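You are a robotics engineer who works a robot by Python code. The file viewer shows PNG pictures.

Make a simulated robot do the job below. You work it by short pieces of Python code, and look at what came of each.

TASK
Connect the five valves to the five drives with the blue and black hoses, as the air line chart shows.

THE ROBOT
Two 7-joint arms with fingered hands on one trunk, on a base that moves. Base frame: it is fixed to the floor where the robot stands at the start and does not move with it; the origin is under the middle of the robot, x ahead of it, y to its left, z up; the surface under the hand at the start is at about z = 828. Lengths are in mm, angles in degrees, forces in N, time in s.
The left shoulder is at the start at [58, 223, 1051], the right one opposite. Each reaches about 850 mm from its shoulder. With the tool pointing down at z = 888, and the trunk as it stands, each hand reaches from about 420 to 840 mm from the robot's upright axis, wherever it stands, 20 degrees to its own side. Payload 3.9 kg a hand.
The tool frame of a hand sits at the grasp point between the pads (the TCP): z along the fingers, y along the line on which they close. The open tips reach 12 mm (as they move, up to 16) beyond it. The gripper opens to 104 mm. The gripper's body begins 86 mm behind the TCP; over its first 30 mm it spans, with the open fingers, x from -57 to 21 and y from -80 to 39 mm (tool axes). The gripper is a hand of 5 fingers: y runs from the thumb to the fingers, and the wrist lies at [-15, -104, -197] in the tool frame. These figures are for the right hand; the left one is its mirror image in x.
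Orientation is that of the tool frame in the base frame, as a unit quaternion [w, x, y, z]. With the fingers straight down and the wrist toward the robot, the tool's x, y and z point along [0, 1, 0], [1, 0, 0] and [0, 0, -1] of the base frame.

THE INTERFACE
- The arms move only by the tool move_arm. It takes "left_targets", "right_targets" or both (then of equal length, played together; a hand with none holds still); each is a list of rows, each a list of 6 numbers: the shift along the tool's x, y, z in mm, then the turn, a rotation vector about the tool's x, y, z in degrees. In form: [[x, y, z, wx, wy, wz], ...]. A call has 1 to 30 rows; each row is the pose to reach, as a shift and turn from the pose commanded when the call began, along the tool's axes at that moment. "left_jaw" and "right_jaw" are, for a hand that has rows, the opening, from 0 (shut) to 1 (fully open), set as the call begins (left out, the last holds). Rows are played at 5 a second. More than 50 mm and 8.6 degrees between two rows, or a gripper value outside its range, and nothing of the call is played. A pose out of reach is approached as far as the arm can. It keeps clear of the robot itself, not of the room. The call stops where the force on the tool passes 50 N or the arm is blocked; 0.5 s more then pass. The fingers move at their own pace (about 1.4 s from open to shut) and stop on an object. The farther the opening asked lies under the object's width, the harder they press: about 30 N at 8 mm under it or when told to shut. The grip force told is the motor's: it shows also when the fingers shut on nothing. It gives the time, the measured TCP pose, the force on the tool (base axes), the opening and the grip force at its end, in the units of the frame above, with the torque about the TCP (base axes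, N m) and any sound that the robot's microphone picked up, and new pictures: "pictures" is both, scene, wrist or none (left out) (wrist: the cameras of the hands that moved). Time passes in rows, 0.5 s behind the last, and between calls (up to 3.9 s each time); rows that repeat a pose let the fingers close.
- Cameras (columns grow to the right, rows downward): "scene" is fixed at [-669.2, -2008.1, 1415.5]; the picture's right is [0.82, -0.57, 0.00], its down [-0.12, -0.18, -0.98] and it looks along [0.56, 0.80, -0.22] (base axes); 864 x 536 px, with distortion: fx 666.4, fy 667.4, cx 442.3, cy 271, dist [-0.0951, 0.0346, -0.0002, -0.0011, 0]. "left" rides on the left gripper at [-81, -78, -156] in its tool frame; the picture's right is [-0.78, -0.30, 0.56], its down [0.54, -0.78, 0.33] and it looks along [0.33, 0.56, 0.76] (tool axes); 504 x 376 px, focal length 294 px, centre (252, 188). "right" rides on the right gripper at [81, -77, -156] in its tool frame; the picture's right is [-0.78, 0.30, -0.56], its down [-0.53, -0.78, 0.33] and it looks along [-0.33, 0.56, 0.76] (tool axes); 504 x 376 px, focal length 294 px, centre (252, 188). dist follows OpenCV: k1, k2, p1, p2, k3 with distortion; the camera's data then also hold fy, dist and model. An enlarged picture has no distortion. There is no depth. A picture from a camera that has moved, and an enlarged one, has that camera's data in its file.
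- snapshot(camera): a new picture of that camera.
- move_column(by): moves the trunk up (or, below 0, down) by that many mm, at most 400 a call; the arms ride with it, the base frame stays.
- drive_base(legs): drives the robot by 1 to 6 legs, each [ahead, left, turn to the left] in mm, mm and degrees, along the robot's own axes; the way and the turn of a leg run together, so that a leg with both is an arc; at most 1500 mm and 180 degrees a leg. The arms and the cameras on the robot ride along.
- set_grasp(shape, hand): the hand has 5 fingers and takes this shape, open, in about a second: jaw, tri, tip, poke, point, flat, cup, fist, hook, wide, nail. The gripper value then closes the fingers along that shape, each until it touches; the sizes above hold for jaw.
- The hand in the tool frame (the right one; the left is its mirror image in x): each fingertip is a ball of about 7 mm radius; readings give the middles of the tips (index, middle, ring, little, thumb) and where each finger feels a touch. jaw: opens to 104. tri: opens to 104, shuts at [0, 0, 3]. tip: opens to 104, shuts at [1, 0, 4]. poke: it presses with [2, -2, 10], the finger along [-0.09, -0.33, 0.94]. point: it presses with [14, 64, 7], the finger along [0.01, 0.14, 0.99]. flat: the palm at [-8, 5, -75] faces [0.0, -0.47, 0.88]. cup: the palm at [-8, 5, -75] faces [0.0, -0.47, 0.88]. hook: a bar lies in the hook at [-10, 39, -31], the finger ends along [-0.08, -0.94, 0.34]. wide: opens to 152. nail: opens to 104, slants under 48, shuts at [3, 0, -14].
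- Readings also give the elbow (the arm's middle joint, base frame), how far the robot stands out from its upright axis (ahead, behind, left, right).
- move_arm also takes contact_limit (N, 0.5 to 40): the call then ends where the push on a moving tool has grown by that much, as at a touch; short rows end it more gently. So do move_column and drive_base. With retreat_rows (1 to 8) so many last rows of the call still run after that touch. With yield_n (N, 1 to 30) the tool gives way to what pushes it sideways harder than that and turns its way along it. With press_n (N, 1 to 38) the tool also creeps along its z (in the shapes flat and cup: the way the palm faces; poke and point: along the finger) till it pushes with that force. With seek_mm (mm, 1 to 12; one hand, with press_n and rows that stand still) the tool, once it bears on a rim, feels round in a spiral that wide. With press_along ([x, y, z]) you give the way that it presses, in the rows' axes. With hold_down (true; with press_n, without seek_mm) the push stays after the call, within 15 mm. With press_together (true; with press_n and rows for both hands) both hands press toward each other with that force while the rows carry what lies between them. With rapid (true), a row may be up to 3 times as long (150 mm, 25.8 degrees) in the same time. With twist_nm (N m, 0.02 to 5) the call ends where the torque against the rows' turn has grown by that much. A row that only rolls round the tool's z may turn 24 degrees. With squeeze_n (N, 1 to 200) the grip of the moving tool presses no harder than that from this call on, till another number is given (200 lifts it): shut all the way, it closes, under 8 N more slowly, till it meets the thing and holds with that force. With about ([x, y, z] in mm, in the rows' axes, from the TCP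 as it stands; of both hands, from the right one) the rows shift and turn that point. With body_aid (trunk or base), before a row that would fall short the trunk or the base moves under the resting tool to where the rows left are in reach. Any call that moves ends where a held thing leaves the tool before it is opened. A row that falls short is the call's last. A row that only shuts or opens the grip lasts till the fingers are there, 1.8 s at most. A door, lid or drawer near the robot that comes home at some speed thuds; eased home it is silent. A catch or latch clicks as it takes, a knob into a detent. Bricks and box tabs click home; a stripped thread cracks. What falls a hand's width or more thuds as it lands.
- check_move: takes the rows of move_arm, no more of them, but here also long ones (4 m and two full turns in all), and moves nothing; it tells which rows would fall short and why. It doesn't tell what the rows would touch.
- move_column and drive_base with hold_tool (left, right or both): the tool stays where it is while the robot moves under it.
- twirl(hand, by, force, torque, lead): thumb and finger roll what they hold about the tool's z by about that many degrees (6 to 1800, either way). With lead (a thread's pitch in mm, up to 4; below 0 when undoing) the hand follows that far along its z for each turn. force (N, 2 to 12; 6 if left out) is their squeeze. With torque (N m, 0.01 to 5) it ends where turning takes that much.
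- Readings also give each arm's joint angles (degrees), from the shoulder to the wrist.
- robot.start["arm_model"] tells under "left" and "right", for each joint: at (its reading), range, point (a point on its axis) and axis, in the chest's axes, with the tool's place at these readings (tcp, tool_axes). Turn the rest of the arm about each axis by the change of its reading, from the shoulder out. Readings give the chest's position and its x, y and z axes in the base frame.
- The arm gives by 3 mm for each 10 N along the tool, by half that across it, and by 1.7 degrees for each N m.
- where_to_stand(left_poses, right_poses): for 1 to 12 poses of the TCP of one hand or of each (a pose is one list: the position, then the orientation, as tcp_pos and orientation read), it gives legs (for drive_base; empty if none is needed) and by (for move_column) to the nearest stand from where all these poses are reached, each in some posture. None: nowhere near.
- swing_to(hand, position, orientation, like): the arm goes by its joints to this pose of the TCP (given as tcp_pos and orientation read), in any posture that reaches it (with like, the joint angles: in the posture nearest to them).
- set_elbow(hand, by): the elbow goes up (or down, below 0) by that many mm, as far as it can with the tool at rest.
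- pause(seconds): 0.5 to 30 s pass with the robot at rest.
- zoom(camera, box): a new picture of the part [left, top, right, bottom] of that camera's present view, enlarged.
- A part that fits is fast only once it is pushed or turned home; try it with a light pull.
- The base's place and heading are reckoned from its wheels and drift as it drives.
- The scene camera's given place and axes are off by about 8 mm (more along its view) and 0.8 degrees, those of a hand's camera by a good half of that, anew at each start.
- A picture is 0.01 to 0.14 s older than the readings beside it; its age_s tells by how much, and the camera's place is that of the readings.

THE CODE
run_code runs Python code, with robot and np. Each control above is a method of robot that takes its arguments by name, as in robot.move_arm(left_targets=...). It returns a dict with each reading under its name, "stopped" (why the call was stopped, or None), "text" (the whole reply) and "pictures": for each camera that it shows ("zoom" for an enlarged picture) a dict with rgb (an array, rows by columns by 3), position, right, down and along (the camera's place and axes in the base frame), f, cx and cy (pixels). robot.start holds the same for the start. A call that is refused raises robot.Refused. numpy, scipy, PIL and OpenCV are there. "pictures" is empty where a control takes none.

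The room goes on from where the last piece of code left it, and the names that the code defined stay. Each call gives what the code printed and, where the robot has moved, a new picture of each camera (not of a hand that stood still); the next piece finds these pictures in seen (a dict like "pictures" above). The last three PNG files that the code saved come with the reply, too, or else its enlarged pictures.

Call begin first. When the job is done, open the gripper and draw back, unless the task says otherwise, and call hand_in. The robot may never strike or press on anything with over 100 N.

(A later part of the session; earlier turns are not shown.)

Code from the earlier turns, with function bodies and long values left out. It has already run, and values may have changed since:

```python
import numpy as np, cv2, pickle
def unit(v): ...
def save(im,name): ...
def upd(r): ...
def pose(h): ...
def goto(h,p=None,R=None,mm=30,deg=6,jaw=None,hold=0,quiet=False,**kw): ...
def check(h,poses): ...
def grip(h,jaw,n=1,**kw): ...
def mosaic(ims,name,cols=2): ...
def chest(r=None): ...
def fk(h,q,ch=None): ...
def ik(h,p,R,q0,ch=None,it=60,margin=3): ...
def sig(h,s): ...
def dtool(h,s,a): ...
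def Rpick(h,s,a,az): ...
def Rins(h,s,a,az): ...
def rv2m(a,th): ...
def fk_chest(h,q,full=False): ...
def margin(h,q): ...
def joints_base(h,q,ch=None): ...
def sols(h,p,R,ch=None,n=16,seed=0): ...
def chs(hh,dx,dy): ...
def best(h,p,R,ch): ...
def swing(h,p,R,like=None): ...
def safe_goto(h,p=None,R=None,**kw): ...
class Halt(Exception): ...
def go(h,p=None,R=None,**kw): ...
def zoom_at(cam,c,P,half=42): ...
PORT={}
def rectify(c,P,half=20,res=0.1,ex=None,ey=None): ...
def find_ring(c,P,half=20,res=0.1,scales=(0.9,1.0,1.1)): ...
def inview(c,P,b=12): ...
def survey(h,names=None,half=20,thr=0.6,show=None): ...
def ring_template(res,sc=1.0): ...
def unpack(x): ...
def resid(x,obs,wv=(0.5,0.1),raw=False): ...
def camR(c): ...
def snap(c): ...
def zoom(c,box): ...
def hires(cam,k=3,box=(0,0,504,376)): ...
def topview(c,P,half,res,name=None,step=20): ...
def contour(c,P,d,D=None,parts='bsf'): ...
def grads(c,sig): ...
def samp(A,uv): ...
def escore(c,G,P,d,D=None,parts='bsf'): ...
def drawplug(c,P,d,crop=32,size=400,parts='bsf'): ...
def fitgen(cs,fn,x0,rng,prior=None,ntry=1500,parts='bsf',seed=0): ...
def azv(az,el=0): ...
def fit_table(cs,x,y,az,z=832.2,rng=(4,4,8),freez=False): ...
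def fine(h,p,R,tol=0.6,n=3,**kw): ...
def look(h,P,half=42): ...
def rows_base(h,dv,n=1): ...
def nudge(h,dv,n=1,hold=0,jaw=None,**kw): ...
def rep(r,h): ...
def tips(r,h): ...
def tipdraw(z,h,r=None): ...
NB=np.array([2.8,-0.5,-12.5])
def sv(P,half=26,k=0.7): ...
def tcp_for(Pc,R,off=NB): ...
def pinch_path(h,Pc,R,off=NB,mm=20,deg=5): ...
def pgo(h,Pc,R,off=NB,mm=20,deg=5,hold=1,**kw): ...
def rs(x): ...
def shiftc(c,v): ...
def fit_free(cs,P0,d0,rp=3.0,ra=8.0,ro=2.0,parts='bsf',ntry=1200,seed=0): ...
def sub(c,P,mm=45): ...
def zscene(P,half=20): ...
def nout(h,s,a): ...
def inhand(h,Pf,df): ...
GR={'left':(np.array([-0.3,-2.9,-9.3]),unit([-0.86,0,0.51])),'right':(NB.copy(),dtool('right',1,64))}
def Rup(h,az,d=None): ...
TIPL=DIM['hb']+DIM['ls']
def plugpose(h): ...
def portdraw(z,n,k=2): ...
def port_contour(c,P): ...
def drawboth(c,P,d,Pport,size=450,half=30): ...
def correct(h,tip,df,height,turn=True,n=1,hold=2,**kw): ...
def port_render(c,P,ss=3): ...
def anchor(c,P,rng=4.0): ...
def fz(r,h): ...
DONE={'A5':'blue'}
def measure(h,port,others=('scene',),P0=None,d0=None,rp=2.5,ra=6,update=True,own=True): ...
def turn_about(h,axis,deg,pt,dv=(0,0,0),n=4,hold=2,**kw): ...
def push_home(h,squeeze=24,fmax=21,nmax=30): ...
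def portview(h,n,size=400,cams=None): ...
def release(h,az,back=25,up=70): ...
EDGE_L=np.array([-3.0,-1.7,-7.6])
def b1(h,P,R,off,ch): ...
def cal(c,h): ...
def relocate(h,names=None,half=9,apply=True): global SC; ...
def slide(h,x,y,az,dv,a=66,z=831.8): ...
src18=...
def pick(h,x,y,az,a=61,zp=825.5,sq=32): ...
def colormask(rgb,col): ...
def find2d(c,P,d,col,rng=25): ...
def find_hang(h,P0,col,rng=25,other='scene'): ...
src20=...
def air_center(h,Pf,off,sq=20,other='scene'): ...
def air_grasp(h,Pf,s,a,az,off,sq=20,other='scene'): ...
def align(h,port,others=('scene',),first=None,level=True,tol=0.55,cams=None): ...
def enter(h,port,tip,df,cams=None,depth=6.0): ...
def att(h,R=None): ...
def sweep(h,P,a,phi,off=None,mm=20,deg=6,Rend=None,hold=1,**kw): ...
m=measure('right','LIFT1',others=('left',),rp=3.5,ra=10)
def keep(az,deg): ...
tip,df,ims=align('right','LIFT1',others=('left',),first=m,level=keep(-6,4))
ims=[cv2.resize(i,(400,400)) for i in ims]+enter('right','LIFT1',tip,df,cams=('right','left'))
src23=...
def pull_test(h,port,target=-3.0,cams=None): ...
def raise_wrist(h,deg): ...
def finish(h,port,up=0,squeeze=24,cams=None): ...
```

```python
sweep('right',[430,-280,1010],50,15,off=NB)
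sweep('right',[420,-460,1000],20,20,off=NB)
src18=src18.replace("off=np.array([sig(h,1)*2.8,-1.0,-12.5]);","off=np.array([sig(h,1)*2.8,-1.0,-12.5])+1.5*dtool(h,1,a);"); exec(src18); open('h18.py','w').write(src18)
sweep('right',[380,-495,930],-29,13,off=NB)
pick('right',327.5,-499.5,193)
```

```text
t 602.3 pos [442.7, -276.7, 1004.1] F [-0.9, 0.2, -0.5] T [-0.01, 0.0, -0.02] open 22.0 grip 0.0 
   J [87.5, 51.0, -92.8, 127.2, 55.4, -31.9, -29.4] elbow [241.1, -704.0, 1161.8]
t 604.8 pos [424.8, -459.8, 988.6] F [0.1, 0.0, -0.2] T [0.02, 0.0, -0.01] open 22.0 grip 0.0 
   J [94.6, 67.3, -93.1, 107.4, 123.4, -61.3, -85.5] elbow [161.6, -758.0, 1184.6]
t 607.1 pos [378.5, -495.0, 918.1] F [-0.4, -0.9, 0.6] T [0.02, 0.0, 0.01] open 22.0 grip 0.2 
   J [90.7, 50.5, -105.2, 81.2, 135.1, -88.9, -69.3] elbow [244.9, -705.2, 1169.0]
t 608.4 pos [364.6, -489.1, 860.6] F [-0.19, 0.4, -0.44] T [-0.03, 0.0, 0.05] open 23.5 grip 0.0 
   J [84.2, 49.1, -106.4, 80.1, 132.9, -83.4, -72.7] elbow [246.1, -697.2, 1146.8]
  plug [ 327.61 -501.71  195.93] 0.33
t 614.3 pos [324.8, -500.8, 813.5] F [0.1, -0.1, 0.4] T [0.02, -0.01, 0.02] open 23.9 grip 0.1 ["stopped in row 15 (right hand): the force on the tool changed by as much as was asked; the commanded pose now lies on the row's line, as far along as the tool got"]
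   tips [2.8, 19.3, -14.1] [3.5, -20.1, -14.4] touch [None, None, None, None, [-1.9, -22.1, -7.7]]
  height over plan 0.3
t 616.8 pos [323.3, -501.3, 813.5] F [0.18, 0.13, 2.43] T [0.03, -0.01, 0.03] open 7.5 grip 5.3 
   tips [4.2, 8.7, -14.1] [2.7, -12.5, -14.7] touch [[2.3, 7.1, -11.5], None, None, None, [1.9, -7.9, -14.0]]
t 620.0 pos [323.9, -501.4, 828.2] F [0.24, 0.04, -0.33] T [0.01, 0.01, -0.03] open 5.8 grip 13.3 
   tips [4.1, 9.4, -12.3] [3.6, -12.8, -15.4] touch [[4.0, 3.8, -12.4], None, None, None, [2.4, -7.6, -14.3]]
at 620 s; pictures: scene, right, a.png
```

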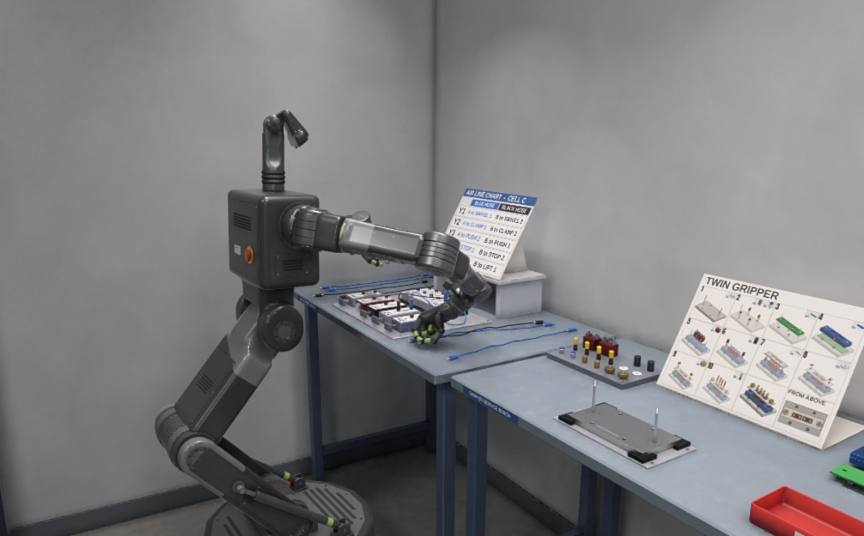

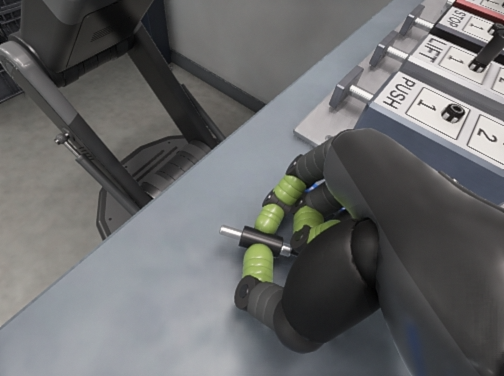

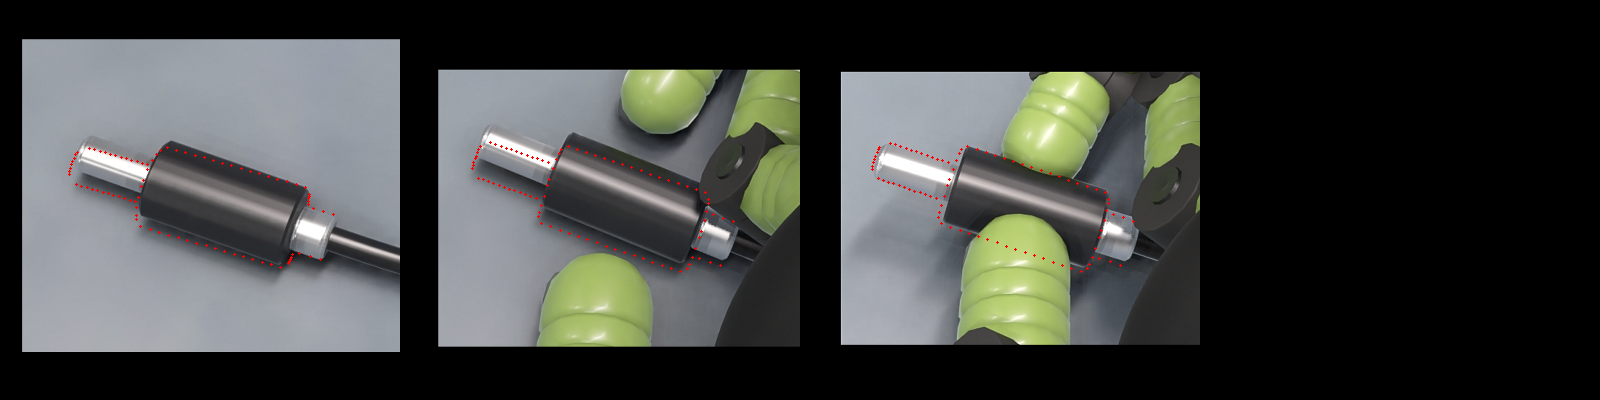

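```python
src24 = r'''
def lift_hose(y,yh=-215):
    p,R=pose('right')
    sweep('right',[365,y,930],-9,15)
    sweep('right',[470,y,1030],45,20)
    sweep('right',[530,y,1220],55,20,mm=15)
    sweep('right',[475,y+25,1378],61,20,mm=12)
    sweep('right',[470,yh,1382],61,20,mm=12)
    upd(robot.pause(seconds=4))
'''
exec(src24)
sweep('left',[490,-70,1050],10,20,off=EDGE_L,jaw=0.3,squeeze_n=200)
sweep('left',[470,-70,1030],-20,118,off=EDGE_L)
lift_hose(-515)
Pf,df,ims,scs,e=find_hang('left',np.array([517,-205,1004.]),'black'); mosaic(ims,'a.png')
```

```text
t 623.7 pos [495.8, -69.1, 1042.3] F [0.8, 0.0, -0.6] T [0.02, 0.03, -0.03] open 30.9 grip 0.0 
   J [81.8, 51.5, -65.9, 102.7, 92.1, -69.1, -24.2] elbow [233.0, 229.7, 1153.1]
t 627.7 pos [470.8, -70.1, 1021.9] F [0.9, -0.1, -0.2] T [-0.03, 0.01, 0.0] open 30.9 grip 0.0 
   J [79.0, 51.7, -69.8, 126.0, 49.5, -90.7, 102.7] elbow [233.6, 228.7, 1139.6]
t 630.0 pos [368.3, -510.1, 918.0] F [0.6, 0.3, -0.2] T [0.0, -0.01, 0.01] open 5.5 grip 13.1 
   J [89.4, 64.2, -99.4, 97.8, 126.0, -76.4, -76.9] elbow [179.7, -746.8, 1174.9]
t 632.6 pos [476.3, -511.1, 1025.2] F [-0.1, -0.8, -0.3] T [0.02, 0.01, 0.01] open 5.5 grip 13.5 
   J [85.9, 76.9, -84.7, 105.0, 130.5, -49.5, -113.5] elbow [112.2, -778.6, 1177.4]
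t 636.4 pos [544.6, -508.0, 1216.8] F [-0.2, 0.3, -0.1] T [-0.01, 0.0, 0.01] open 5.4 grip 14.0 
   J [98.7, 64.1, -70.6, 86.7, 130.2, -64.9, -106.3] elbow [179.0, -747.7, 1212.6]
t 640.4 pos [484.2, -483.3, 1375.9] F [-0.8, -0.4, -0.4] T [0.0, -0.03, -0.03] open 5.4 grip 13.4 
   J [115.5, 59.6, -64.5, 85.1, 128.2, -73.5, -90.7] elbow [183.2, -729.9, 1262.0]
t 646.9 pos [483.4, -209.0, 1377.8] F [0.5, 0.6, 0.4] T [0.0, -0.02, 0.01] open 5.4 grip 13.3 
   J [124.2, 30.7, -76.8, 91.9, 107.9, -50.4, -58.4] elbow [263.9, -612.3, 1345.0]
  coarse [ 508.75 -200.85 1004.53] [1. 1.] 0.49 0.67
  fine [ 509.33 -200.77 1004.95] [ 0.01 -0.01 -1.  ] -1.78 [0.45, 0.37]
at 651 s; pictures: scene, right, left, a.png
```

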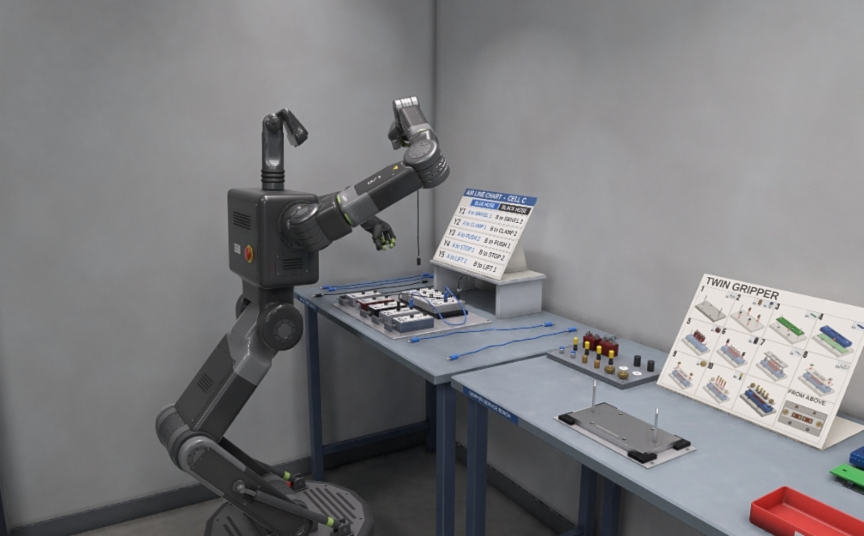

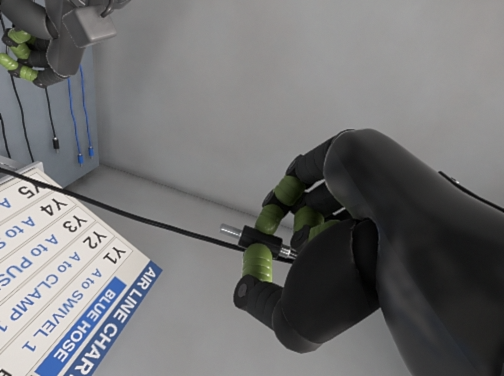

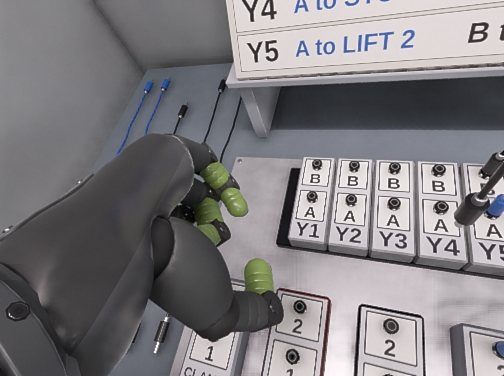

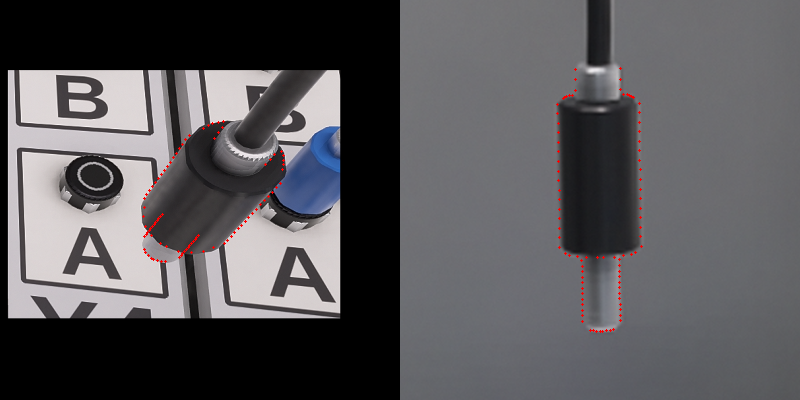

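```python
src20=src20.replace("r=nudge(h,dv,n=3,hold=3)","r=nudge(h,dv*(0.6 if np.linalg.norm(dv)<5 else 0.8),n=3,hold=3)").replace("for i in range(3):\n        Pf,df,ims=still","for i in range(4):\n        Pf,df,ims=still").replace("if np.linalg.norm(dv)<1.3: break","if abs(dv@azv(att(h)[1]))<1.0 and np.linalg.norm(dv)<2.2: break"); exec(src20); open('h20.py','w').write(src20)
OFFL=EDGE_L+[0.8,0,0]+0.5*dtool('left',-1,20)
air_grasp('left',Pf,-1,20,-57,OFFL)
```

```text
t 652.8 pos [485.2, -165.2, 1000.8] F [-0.5, -0.5, -1.0] T [0.03, 0.03, -0.02] open 31.9 grip 0.0 
   J [78.3, 31.6, -75.5, 117.8, 40.9, -100.4, 115.2] elbow [300.3, 139.1, 1123.1]
t 655.0 pos [510.0, -200.6, 997.7] F [0.33, 0.11, 0.16] T [-0.01, 0.02, 0.01] open 31.9 grip 0.1 
   J [78.7, 24.7, -76.2, 109.2, 39.2, -99.0, 113.9] elbow [319.6, 102.4, 1119.4]
   [ 510.51 -199.08 1003.63] [ 0.03  0.   -1.  ] -1.56 [0.43, 0.38]
   [ 510.55 -199.11 1003.62] [ 0.03  0.   -1.  ] -1.58 [0.43, 0.37]
   in tool [-1.14  1.13 -5.89] [0.33 0.02 0.94] a=19.5
   [ 510.75 -200.04 1003.82] [ 0.03  0.01 -1.  ] -2.23 [0.42, 0.36]
   [ 510.9  -199.81 1003.82] [ 0.02 -0.   -1.  ] -2.26 [0.42, 0.38]
   in tool [-3.21 -1.26 -7.26] [0.33 0.02 0.94] a=19.4
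   [ 511.41 -198.21 1003.47] [ 0.02  0.   -1.  ] -1.83 [0.4, 0.36]
   [ 511.4  -198.23 1003.4 ] [ 0.02  0.   -1.  ] -1.76 [0.4, 0.35]
   in tool [-0.95 -1.27 -7.04] [0.33 0.02 0.94] a=19.4
t 673.7 pos [513.3, -198.8, 996.5] F [0.03, 0.15, 0.08] T [0.01, 0.0, 0.03] open 7.2 grip 19.9 
   tips [-5.1, 10.6, -13.3] [-2.9, -11.9, -15.2] touch [[-1.0, 5.2, -9.1], None, None, None, [-2.0, -7.4, -10.5]]
   [ 512.87 -196.66 1003.67] [-0.06 -0.05 -1.  ] -1.85 [0.31, 0.34]
   in tool [-0.54  0.8  -7.43] [ 0.33 -0.08  0.94] a=19.3
at 674 s; pictures: scene, left, a.png
```

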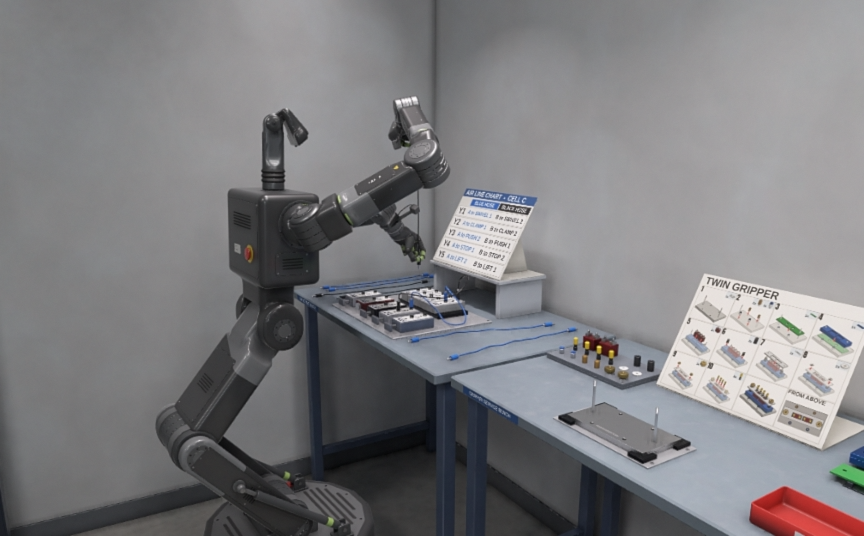

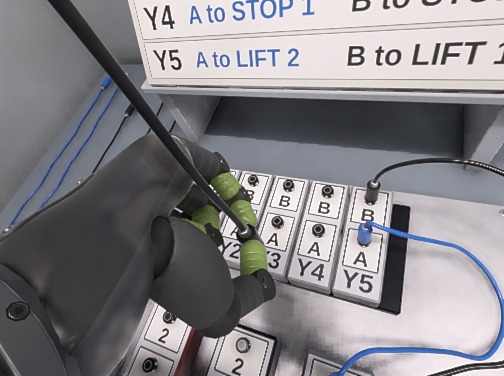

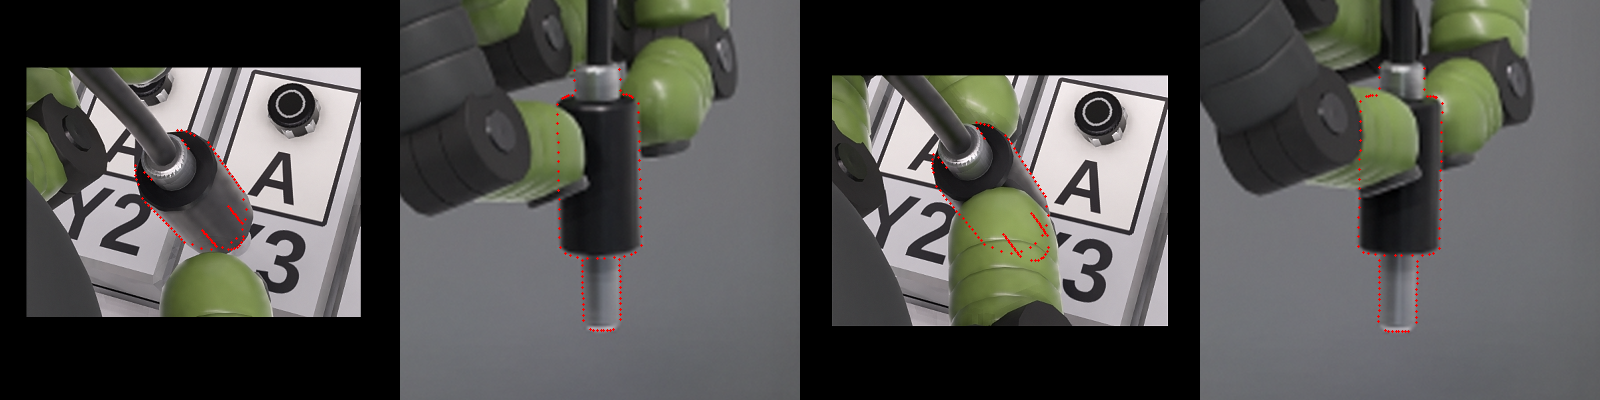

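```python
import inspect
print(pose('left'), pose('right'))
print(GR, DONE)
for k,v in PORT.items(): print(k, np.round(v,1))
import glob,os
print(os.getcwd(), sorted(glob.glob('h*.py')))
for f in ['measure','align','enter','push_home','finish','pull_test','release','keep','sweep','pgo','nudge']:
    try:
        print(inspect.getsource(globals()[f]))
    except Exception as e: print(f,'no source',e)
```

```text
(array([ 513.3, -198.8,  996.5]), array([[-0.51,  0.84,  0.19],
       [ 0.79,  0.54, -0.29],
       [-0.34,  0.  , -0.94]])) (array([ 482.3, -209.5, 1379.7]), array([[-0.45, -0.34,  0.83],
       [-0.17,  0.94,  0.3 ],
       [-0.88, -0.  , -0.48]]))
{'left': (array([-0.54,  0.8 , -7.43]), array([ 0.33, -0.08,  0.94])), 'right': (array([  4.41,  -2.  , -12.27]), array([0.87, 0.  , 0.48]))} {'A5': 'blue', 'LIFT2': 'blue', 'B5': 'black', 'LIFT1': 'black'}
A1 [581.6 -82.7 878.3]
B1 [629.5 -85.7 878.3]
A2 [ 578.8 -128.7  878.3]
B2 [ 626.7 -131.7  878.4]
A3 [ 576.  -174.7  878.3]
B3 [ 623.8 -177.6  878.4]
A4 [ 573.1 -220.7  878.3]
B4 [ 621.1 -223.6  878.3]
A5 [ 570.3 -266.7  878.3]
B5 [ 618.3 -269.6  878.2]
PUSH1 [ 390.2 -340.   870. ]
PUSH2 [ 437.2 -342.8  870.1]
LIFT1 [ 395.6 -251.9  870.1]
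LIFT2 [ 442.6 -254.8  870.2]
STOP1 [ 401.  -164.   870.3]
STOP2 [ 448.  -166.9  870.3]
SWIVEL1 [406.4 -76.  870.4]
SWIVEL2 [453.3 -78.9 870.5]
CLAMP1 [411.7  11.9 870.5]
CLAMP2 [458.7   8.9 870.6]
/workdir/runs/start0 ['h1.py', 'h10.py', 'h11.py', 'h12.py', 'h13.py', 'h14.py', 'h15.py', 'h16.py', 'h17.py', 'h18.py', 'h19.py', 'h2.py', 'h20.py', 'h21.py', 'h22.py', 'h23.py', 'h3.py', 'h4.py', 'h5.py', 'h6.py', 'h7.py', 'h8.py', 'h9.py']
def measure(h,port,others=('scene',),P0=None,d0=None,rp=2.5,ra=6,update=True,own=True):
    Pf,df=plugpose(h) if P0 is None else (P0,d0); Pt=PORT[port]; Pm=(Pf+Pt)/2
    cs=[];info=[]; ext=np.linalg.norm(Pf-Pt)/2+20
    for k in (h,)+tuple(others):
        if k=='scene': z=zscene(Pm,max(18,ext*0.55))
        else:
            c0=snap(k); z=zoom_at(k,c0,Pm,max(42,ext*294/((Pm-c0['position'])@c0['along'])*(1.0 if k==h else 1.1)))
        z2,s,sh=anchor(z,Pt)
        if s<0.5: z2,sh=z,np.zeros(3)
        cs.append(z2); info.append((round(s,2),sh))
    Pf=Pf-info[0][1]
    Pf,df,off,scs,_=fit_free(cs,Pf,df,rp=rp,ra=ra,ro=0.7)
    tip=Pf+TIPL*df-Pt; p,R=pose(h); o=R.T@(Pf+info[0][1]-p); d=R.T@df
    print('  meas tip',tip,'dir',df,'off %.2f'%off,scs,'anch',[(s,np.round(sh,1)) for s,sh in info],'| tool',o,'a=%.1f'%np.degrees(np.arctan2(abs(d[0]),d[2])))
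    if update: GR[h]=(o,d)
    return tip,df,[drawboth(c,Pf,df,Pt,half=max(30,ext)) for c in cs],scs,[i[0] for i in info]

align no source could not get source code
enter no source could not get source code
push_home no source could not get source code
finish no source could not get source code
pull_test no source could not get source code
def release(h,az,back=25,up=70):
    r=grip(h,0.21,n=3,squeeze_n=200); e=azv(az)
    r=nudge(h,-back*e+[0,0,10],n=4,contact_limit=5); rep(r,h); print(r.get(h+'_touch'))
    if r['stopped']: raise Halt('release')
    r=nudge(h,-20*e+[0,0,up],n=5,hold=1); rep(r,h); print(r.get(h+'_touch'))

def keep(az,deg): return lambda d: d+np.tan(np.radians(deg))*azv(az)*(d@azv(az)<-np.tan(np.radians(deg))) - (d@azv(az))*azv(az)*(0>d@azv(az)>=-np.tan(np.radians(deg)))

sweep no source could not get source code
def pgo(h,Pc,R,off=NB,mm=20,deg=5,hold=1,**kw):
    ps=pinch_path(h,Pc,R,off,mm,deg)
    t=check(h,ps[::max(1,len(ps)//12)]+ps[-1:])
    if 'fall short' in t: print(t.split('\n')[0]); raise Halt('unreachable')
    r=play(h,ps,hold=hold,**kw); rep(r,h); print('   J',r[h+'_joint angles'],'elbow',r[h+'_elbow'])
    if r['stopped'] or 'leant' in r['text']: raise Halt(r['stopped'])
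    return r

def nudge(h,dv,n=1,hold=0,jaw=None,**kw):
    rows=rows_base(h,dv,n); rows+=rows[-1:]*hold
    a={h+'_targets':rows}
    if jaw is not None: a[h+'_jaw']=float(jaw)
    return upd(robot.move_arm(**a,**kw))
at 674 s; pictures: none, as the robot has not moved
```

```python
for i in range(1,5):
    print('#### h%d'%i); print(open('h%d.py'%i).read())
c=zoom('scene',[400,120,760,380]); save(c['rgb'],'a.png')
```

```text
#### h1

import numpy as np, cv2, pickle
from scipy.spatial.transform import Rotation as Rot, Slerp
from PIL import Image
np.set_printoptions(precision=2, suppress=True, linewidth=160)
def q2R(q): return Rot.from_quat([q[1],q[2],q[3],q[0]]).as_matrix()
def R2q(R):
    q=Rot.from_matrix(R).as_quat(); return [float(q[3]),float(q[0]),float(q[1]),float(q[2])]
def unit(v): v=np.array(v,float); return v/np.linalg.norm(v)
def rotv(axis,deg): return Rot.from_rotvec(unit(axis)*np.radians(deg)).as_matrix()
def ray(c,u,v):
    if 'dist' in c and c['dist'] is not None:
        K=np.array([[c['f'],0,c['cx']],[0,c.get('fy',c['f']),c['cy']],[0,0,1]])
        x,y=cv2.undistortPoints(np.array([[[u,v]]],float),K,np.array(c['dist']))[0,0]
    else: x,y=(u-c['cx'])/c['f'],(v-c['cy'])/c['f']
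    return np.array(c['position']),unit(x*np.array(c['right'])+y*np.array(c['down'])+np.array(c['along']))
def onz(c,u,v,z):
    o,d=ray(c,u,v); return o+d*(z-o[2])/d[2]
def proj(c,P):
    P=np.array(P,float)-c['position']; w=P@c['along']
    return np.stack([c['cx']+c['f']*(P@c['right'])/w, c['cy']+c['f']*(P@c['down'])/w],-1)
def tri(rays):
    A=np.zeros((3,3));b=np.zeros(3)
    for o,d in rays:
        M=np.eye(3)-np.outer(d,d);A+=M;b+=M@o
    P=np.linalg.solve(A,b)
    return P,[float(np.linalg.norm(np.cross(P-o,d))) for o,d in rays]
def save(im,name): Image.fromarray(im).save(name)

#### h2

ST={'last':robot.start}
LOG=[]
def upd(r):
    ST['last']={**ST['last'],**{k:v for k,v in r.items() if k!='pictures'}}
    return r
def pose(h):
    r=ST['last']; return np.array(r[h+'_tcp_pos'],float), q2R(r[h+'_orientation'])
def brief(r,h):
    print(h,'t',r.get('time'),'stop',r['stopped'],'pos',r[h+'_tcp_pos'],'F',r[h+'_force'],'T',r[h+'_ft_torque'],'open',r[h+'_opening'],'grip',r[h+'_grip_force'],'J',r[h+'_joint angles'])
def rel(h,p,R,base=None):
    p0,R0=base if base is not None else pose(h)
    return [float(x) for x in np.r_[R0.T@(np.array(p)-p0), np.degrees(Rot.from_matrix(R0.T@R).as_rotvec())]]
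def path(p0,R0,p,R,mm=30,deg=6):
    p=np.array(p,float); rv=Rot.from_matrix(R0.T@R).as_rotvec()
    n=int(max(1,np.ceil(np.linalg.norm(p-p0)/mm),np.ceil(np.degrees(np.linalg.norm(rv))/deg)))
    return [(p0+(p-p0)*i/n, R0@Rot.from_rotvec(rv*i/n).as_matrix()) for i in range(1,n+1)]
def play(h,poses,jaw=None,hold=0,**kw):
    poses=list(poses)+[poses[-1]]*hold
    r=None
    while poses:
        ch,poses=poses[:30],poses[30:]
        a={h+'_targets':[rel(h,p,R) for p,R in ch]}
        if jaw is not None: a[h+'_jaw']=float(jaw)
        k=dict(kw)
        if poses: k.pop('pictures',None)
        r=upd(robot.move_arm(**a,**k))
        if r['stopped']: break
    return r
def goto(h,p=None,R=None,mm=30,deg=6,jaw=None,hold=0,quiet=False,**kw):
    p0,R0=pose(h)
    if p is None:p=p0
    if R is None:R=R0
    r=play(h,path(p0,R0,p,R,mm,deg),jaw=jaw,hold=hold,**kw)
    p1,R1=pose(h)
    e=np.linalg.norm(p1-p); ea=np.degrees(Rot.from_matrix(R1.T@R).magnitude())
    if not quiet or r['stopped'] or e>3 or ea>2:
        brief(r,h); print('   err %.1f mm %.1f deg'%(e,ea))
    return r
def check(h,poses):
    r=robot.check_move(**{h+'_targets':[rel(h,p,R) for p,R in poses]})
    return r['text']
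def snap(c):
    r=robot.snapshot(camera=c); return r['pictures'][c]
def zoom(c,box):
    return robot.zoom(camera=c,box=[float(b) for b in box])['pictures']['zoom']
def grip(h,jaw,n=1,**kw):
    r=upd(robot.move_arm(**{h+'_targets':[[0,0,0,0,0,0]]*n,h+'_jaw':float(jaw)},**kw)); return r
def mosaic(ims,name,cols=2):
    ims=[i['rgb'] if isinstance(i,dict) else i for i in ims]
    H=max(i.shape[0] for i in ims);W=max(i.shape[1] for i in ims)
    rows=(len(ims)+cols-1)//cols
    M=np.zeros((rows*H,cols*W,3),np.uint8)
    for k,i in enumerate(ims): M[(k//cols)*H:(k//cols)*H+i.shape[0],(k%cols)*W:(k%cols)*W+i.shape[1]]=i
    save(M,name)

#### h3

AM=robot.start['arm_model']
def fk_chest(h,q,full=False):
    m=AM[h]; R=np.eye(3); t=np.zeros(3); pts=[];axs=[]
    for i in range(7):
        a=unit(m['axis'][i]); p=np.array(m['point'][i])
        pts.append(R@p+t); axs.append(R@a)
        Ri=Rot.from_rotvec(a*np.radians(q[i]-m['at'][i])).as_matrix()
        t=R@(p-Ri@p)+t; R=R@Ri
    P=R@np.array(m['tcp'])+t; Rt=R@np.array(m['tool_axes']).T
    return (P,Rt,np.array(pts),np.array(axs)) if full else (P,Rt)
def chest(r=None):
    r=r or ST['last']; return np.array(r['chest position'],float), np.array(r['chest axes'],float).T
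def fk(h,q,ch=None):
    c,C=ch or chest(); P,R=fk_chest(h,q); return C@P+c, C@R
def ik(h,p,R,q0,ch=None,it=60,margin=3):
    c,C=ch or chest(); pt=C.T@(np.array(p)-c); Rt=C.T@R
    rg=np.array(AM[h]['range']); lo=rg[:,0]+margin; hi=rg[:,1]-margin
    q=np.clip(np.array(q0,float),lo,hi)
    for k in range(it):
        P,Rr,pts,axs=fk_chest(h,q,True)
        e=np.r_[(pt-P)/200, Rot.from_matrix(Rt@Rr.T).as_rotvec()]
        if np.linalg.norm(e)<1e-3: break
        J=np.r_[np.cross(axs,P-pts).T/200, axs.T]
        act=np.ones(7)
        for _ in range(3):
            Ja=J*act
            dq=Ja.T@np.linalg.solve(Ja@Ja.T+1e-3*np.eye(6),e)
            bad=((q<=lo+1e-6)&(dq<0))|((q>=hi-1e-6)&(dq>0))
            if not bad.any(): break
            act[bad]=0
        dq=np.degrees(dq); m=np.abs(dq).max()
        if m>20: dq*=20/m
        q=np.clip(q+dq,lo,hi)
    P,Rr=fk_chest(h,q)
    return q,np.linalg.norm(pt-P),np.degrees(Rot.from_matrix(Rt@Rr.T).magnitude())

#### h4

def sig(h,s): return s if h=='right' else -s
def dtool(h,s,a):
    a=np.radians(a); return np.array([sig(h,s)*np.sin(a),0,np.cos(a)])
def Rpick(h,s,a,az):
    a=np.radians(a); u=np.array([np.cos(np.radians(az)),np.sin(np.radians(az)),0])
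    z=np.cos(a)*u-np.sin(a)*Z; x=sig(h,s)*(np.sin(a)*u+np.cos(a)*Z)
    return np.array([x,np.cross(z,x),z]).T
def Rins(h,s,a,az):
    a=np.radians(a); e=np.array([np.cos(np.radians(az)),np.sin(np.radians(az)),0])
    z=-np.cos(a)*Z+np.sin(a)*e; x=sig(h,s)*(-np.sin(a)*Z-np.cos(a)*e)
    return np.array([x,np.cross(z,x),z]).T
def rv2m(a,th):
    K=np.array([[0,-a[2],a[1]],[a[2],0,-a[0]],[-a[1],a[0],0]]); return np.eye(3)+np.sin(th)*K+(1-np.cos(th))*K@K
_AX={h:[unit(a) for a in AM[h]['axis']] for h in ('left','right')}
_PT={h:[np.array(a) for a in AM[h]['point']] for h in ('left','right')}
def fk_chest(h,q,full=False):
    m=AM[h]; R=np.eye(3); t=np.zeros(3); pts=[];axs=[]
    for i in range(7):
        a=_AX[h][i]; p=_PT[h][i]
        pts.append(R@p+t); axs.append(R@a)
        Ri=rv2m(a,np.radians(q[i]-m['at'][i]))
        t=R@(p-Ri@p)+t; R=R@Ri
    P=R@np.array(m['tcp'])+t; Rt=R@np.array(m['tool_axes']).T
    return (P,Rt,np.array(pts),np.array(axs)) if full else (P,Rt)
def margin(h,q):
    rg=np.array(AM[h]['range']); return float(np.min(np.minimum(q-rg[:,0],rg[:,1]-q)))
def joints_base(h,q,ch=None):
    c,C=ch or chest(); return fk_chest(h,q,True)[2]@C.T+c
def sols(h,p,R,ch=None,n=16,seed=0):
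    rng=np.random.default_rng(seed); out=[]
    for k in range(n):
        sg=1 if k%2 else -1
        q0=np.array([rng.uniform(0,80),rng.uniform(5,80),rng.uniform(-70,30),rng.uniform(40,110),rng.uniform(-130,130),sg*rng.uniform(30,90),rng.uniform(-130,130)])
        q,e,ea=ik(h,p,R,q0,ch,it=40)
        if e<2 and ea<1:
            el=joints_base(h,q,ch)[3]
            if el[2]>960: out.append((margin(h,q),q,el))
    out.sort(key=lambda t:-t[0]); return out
at 674 s; pictures: a.png
```

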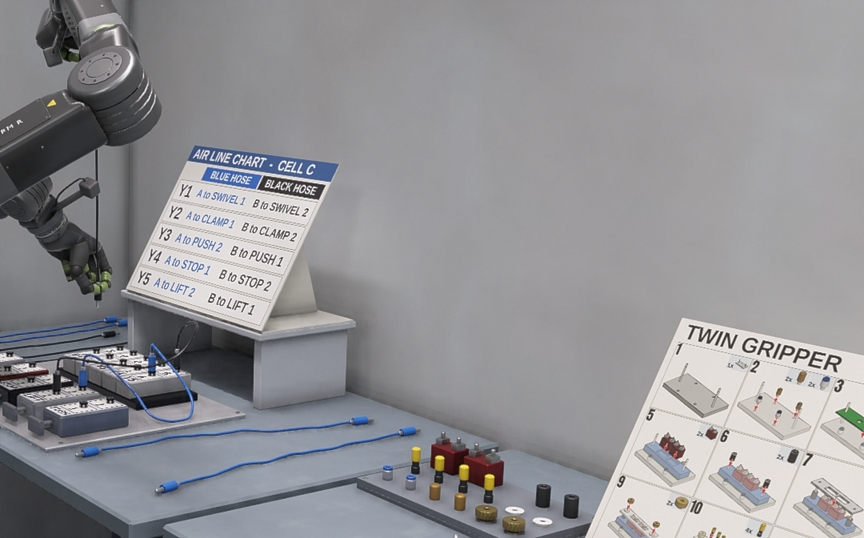

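```python
sweep('right',[450,-300,1290],61,20)
RL=Rup('left',-52); print(RL, att('left',RL))
GR['left']=(GR['left'][0],unit([0.33,-0.03,0.94]))
RL=Rup('left',-52); print(att('left',RL))
pgo('left',PORT['B4']+[5,35,105],RL,off=GR['left'][0])
sweep('right',[460,-340,1170],61,15)
P,d=plugpose('left'); mosaic([drawplug(look('left',P),P,d),drawplug(zscene(P),P,d)],'a.png',2)
```

```text
t 676.5 pos [464.6, -292.4, 1287.0] F [-0.2, -0.6, 0.4] T [-0.04, 0.02, 0.0] open 5.4 grip 13.8 
   J [115.0, 49.9, -77.3, 112.0, 106.1, -44.8, -60.8] elbow [225.9, -700.4, 1275.7]
[[-0.56  0.79  0.26]
 [ 0.76  0.61 -0.21]
 [-0.33  0.08 -0.94]] (np.float64(-19.342661447111887), np.float64(128.0))
(np.float64(-19.35244627845109), np.float64(128.0))
t 678.3 pos [625.5, -192.6, 975.4] F [1.2, 0.0, 0.0] T [0.0, 0.02, 0.02] open 7.1 grip 20.0 
   J [80.3, 17.2, -78.2, 81.6, 36.1, -86.6, 105.7] elbow [330.1, 64.3, 1124.4]
t 680.3 pos [469.1, -336.0, 1167.3] F [0.5, 0.2, -0.6] T [-0.02, 0.01, 0.04] open 5.4 grip 13.5 
   J [104.2, 61.3, -85.5, 124.7, 88.2, -32.8, -55.0] elbow [190.0, -741.2, 1219.8]
at 680 s; pictures: scene, right, left, a.png
```

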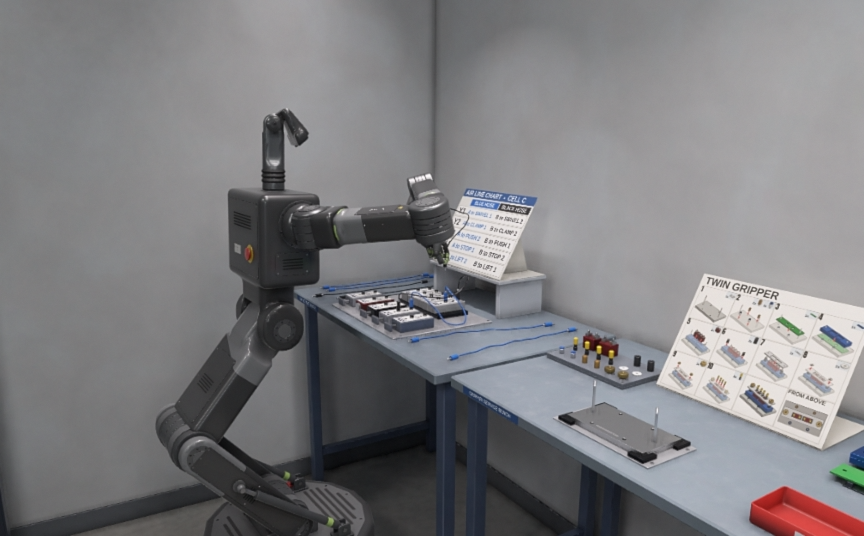

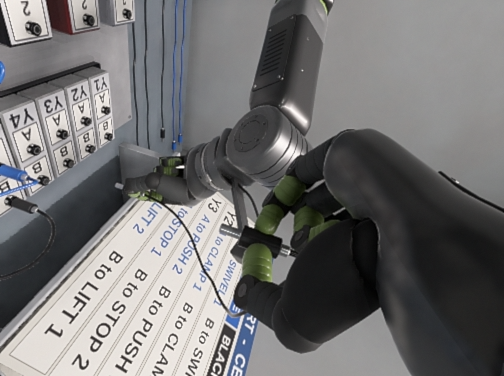

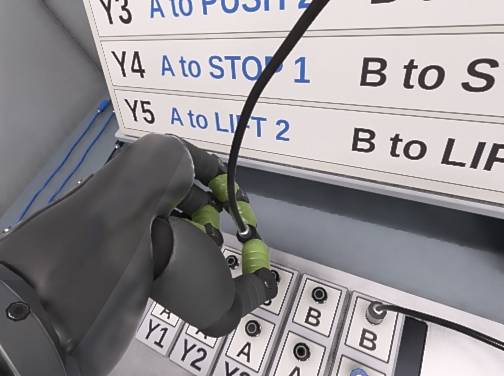

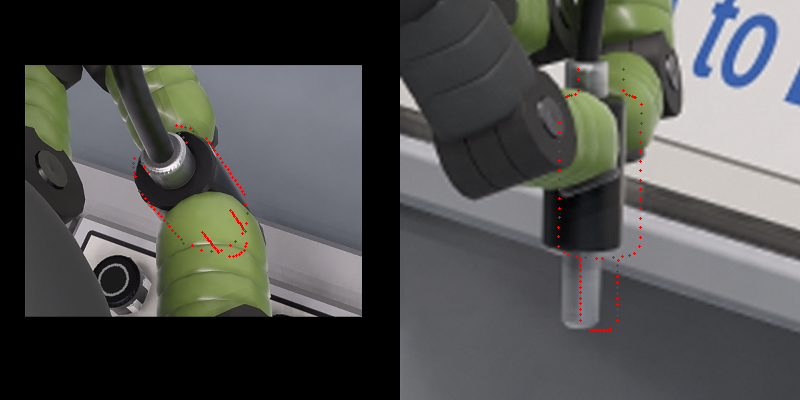

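```python
pgo('left',PORT['B4']+[12,12,TIPL+16],RL,off=GR['left'][0],mm=10,contact_limit=4)
pgo('left',PORT['B4']+[0,0,TIPL+8],RL,off=GR['left'][0],mm=5,hold=2,contact_limit=4)
m=measure('left','B4',others=('scene','right'),rp=3.5,ra=8); mosaic(m[2],'a.png',3)
```

```text
t 683.6 pos [636.7, -210.9, 913.1] F [0.7, 0.4, 0.4] T [-0.01, 0.0, 0.0] open 6.6 grip 19.3 
   J [75.2, 13.0, -81.4, 74.2, 31.5, -79.7, 108.4] elbow [328.3, 37.0, 1096.7]
t 685.1 pos [620.7, -226.3, 903.3] F [0.11, 0.08, -0.12] T [-0.01, -0.01, -0.02] open 6.6 grip 20.3 
   J [74.0, 11.7, -81.8, 75.9, 30.0, -81.7, 110.7] elbow [330.5, 33.2, 1092.5]
  meas tip [-4.08 -2.4   7.69] dir [-0.05 -0.06 -1.  ] off -0.61 [0.27, 0.37, 0.1] anch [(0.45, array([0., 0., 0.])), (0.84, array([0.1, 0.1, 0.4])), (0.81, array([ 1.1, -0.6,  0.6]))] | tool [ 0.1  -0.59 -8.13] a=18.8
at 685 s; pictures: scene, left, a.png
```

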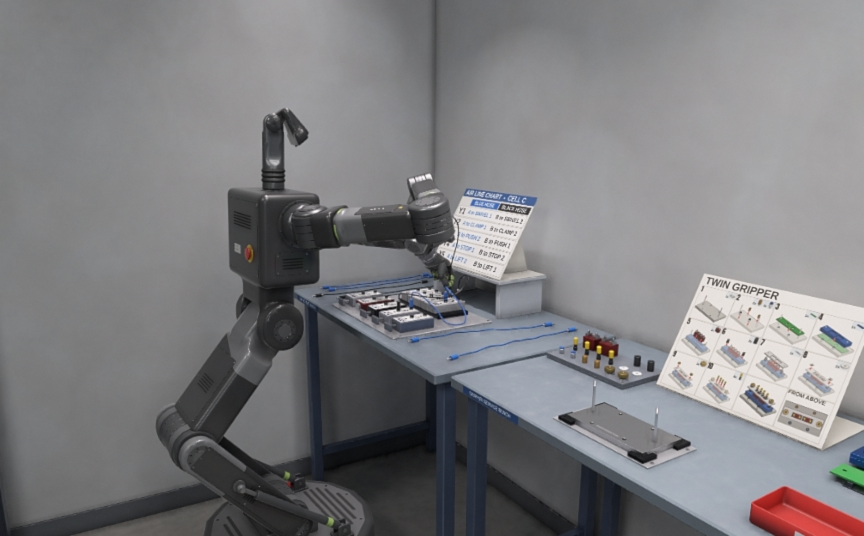

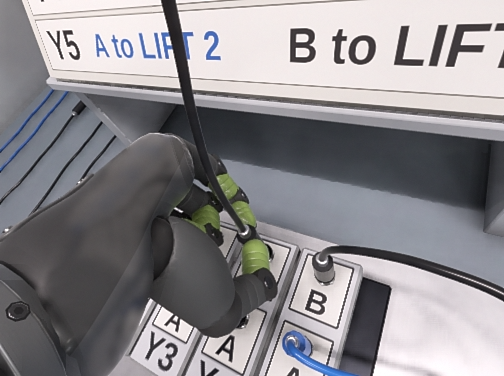

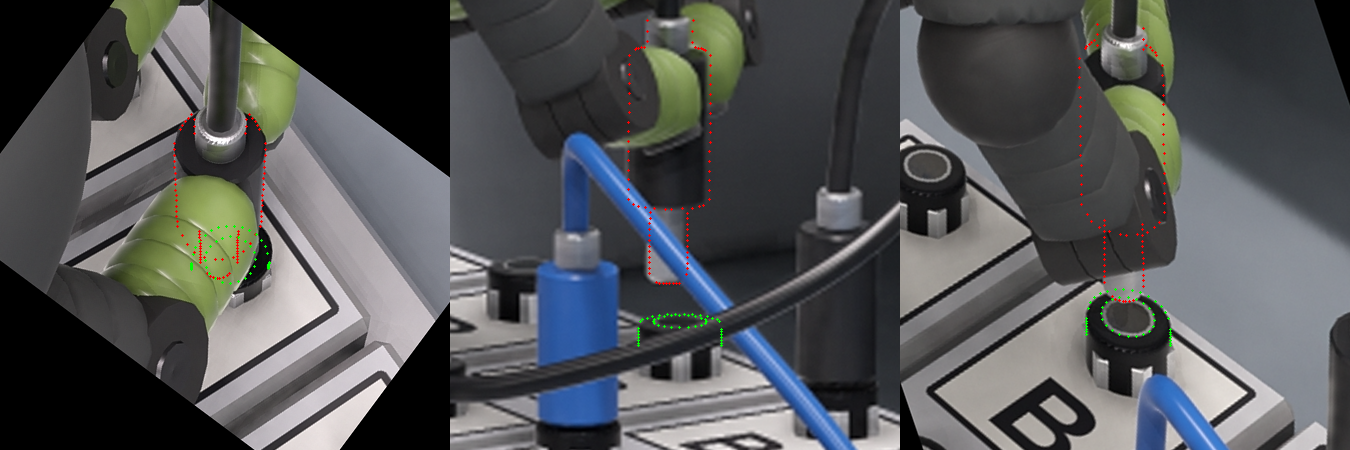

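```python
r=correct('left',m[0]*[0.85,0.85,1],m[1],3.5,turn=False,n=2,contact_limit=4); rep(r,'left')
m=measure('left','B4',others=('scene','right'),rp=2,ra=5); mosaic(m[2]+portview('left','B4',450,cams=('left','scene','right')),'a.png',3)
```

```text
t 686.1 pos [625.8, -226.0, 900.1] F [-0.04, -0.07, 0.26] T [0.02, -0.01, 0.01] open 6.6 grip 19.9 
  meas tip [ 0.48 -1.17  3.78] dir [-0.06 -0.06 -1.  ] off -2.11 [0.28, 0.33, 0.1] anch [(0.26, array([0., 0., 0.])), (0.83, array([0.1, 0.1, 0.4])), (0.81, array([ 1.1, -0.6,  0.6]))] | tool [ 1.18 -0.37 -7.75] a=19.2
at 686 s; pictures: scene, left, a.png
```

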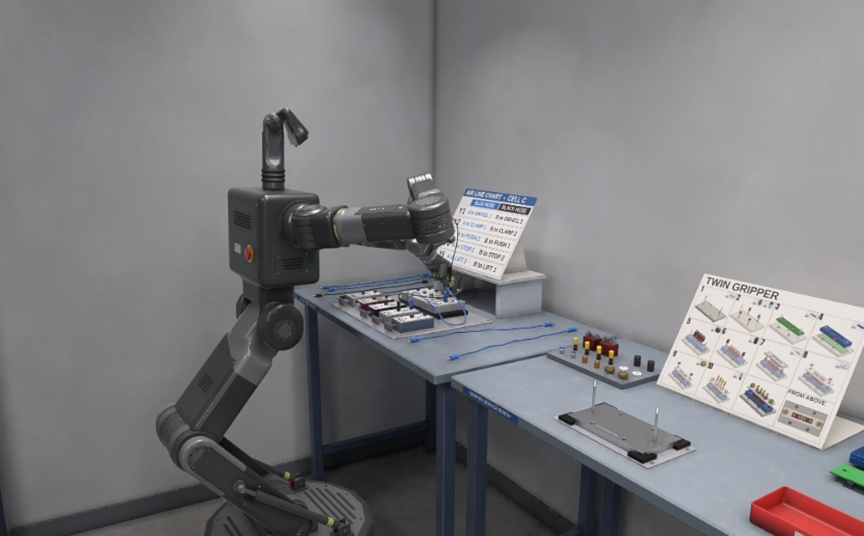

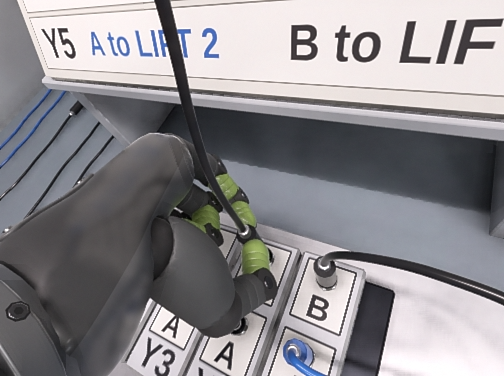

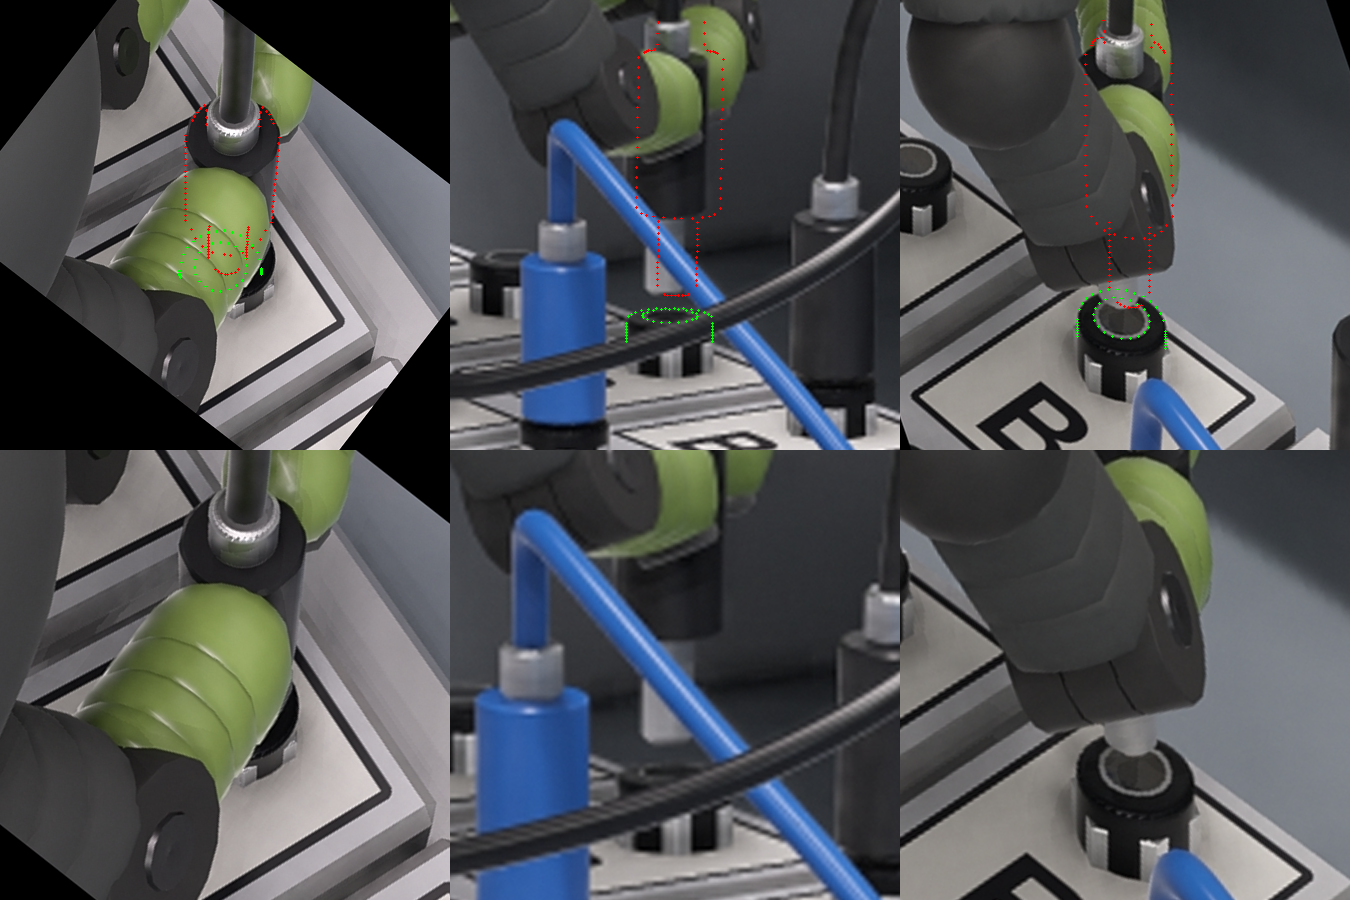

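```python
ims=enter('left','B4',np.array([-0.4,0.35,4.3]),unit([-0.03,-0.03,-1]),cams=('left','scene','right')); mosaic(ims,'a.png',3)
```

```text
enter -2.3:-0.4,-0.0,-0.3 | -0.3:0.4,0.1,0.2 | 1.7:0.3,-0.5,0.8 | 3.7:1.5,0.2,1.9 | 5.7:0.8,-0.4,3.7 | 6.0:1.0,0.8,4.0
   tips [-4.3, 10.5, -13.9] [-1.8, -12.3, -14.7] touch [[-0.1, 4.8, -10.4], None, None, None, [-1.4, -6.9, -11.2]]
at 690 s; pictures: scene, left, a.png
```

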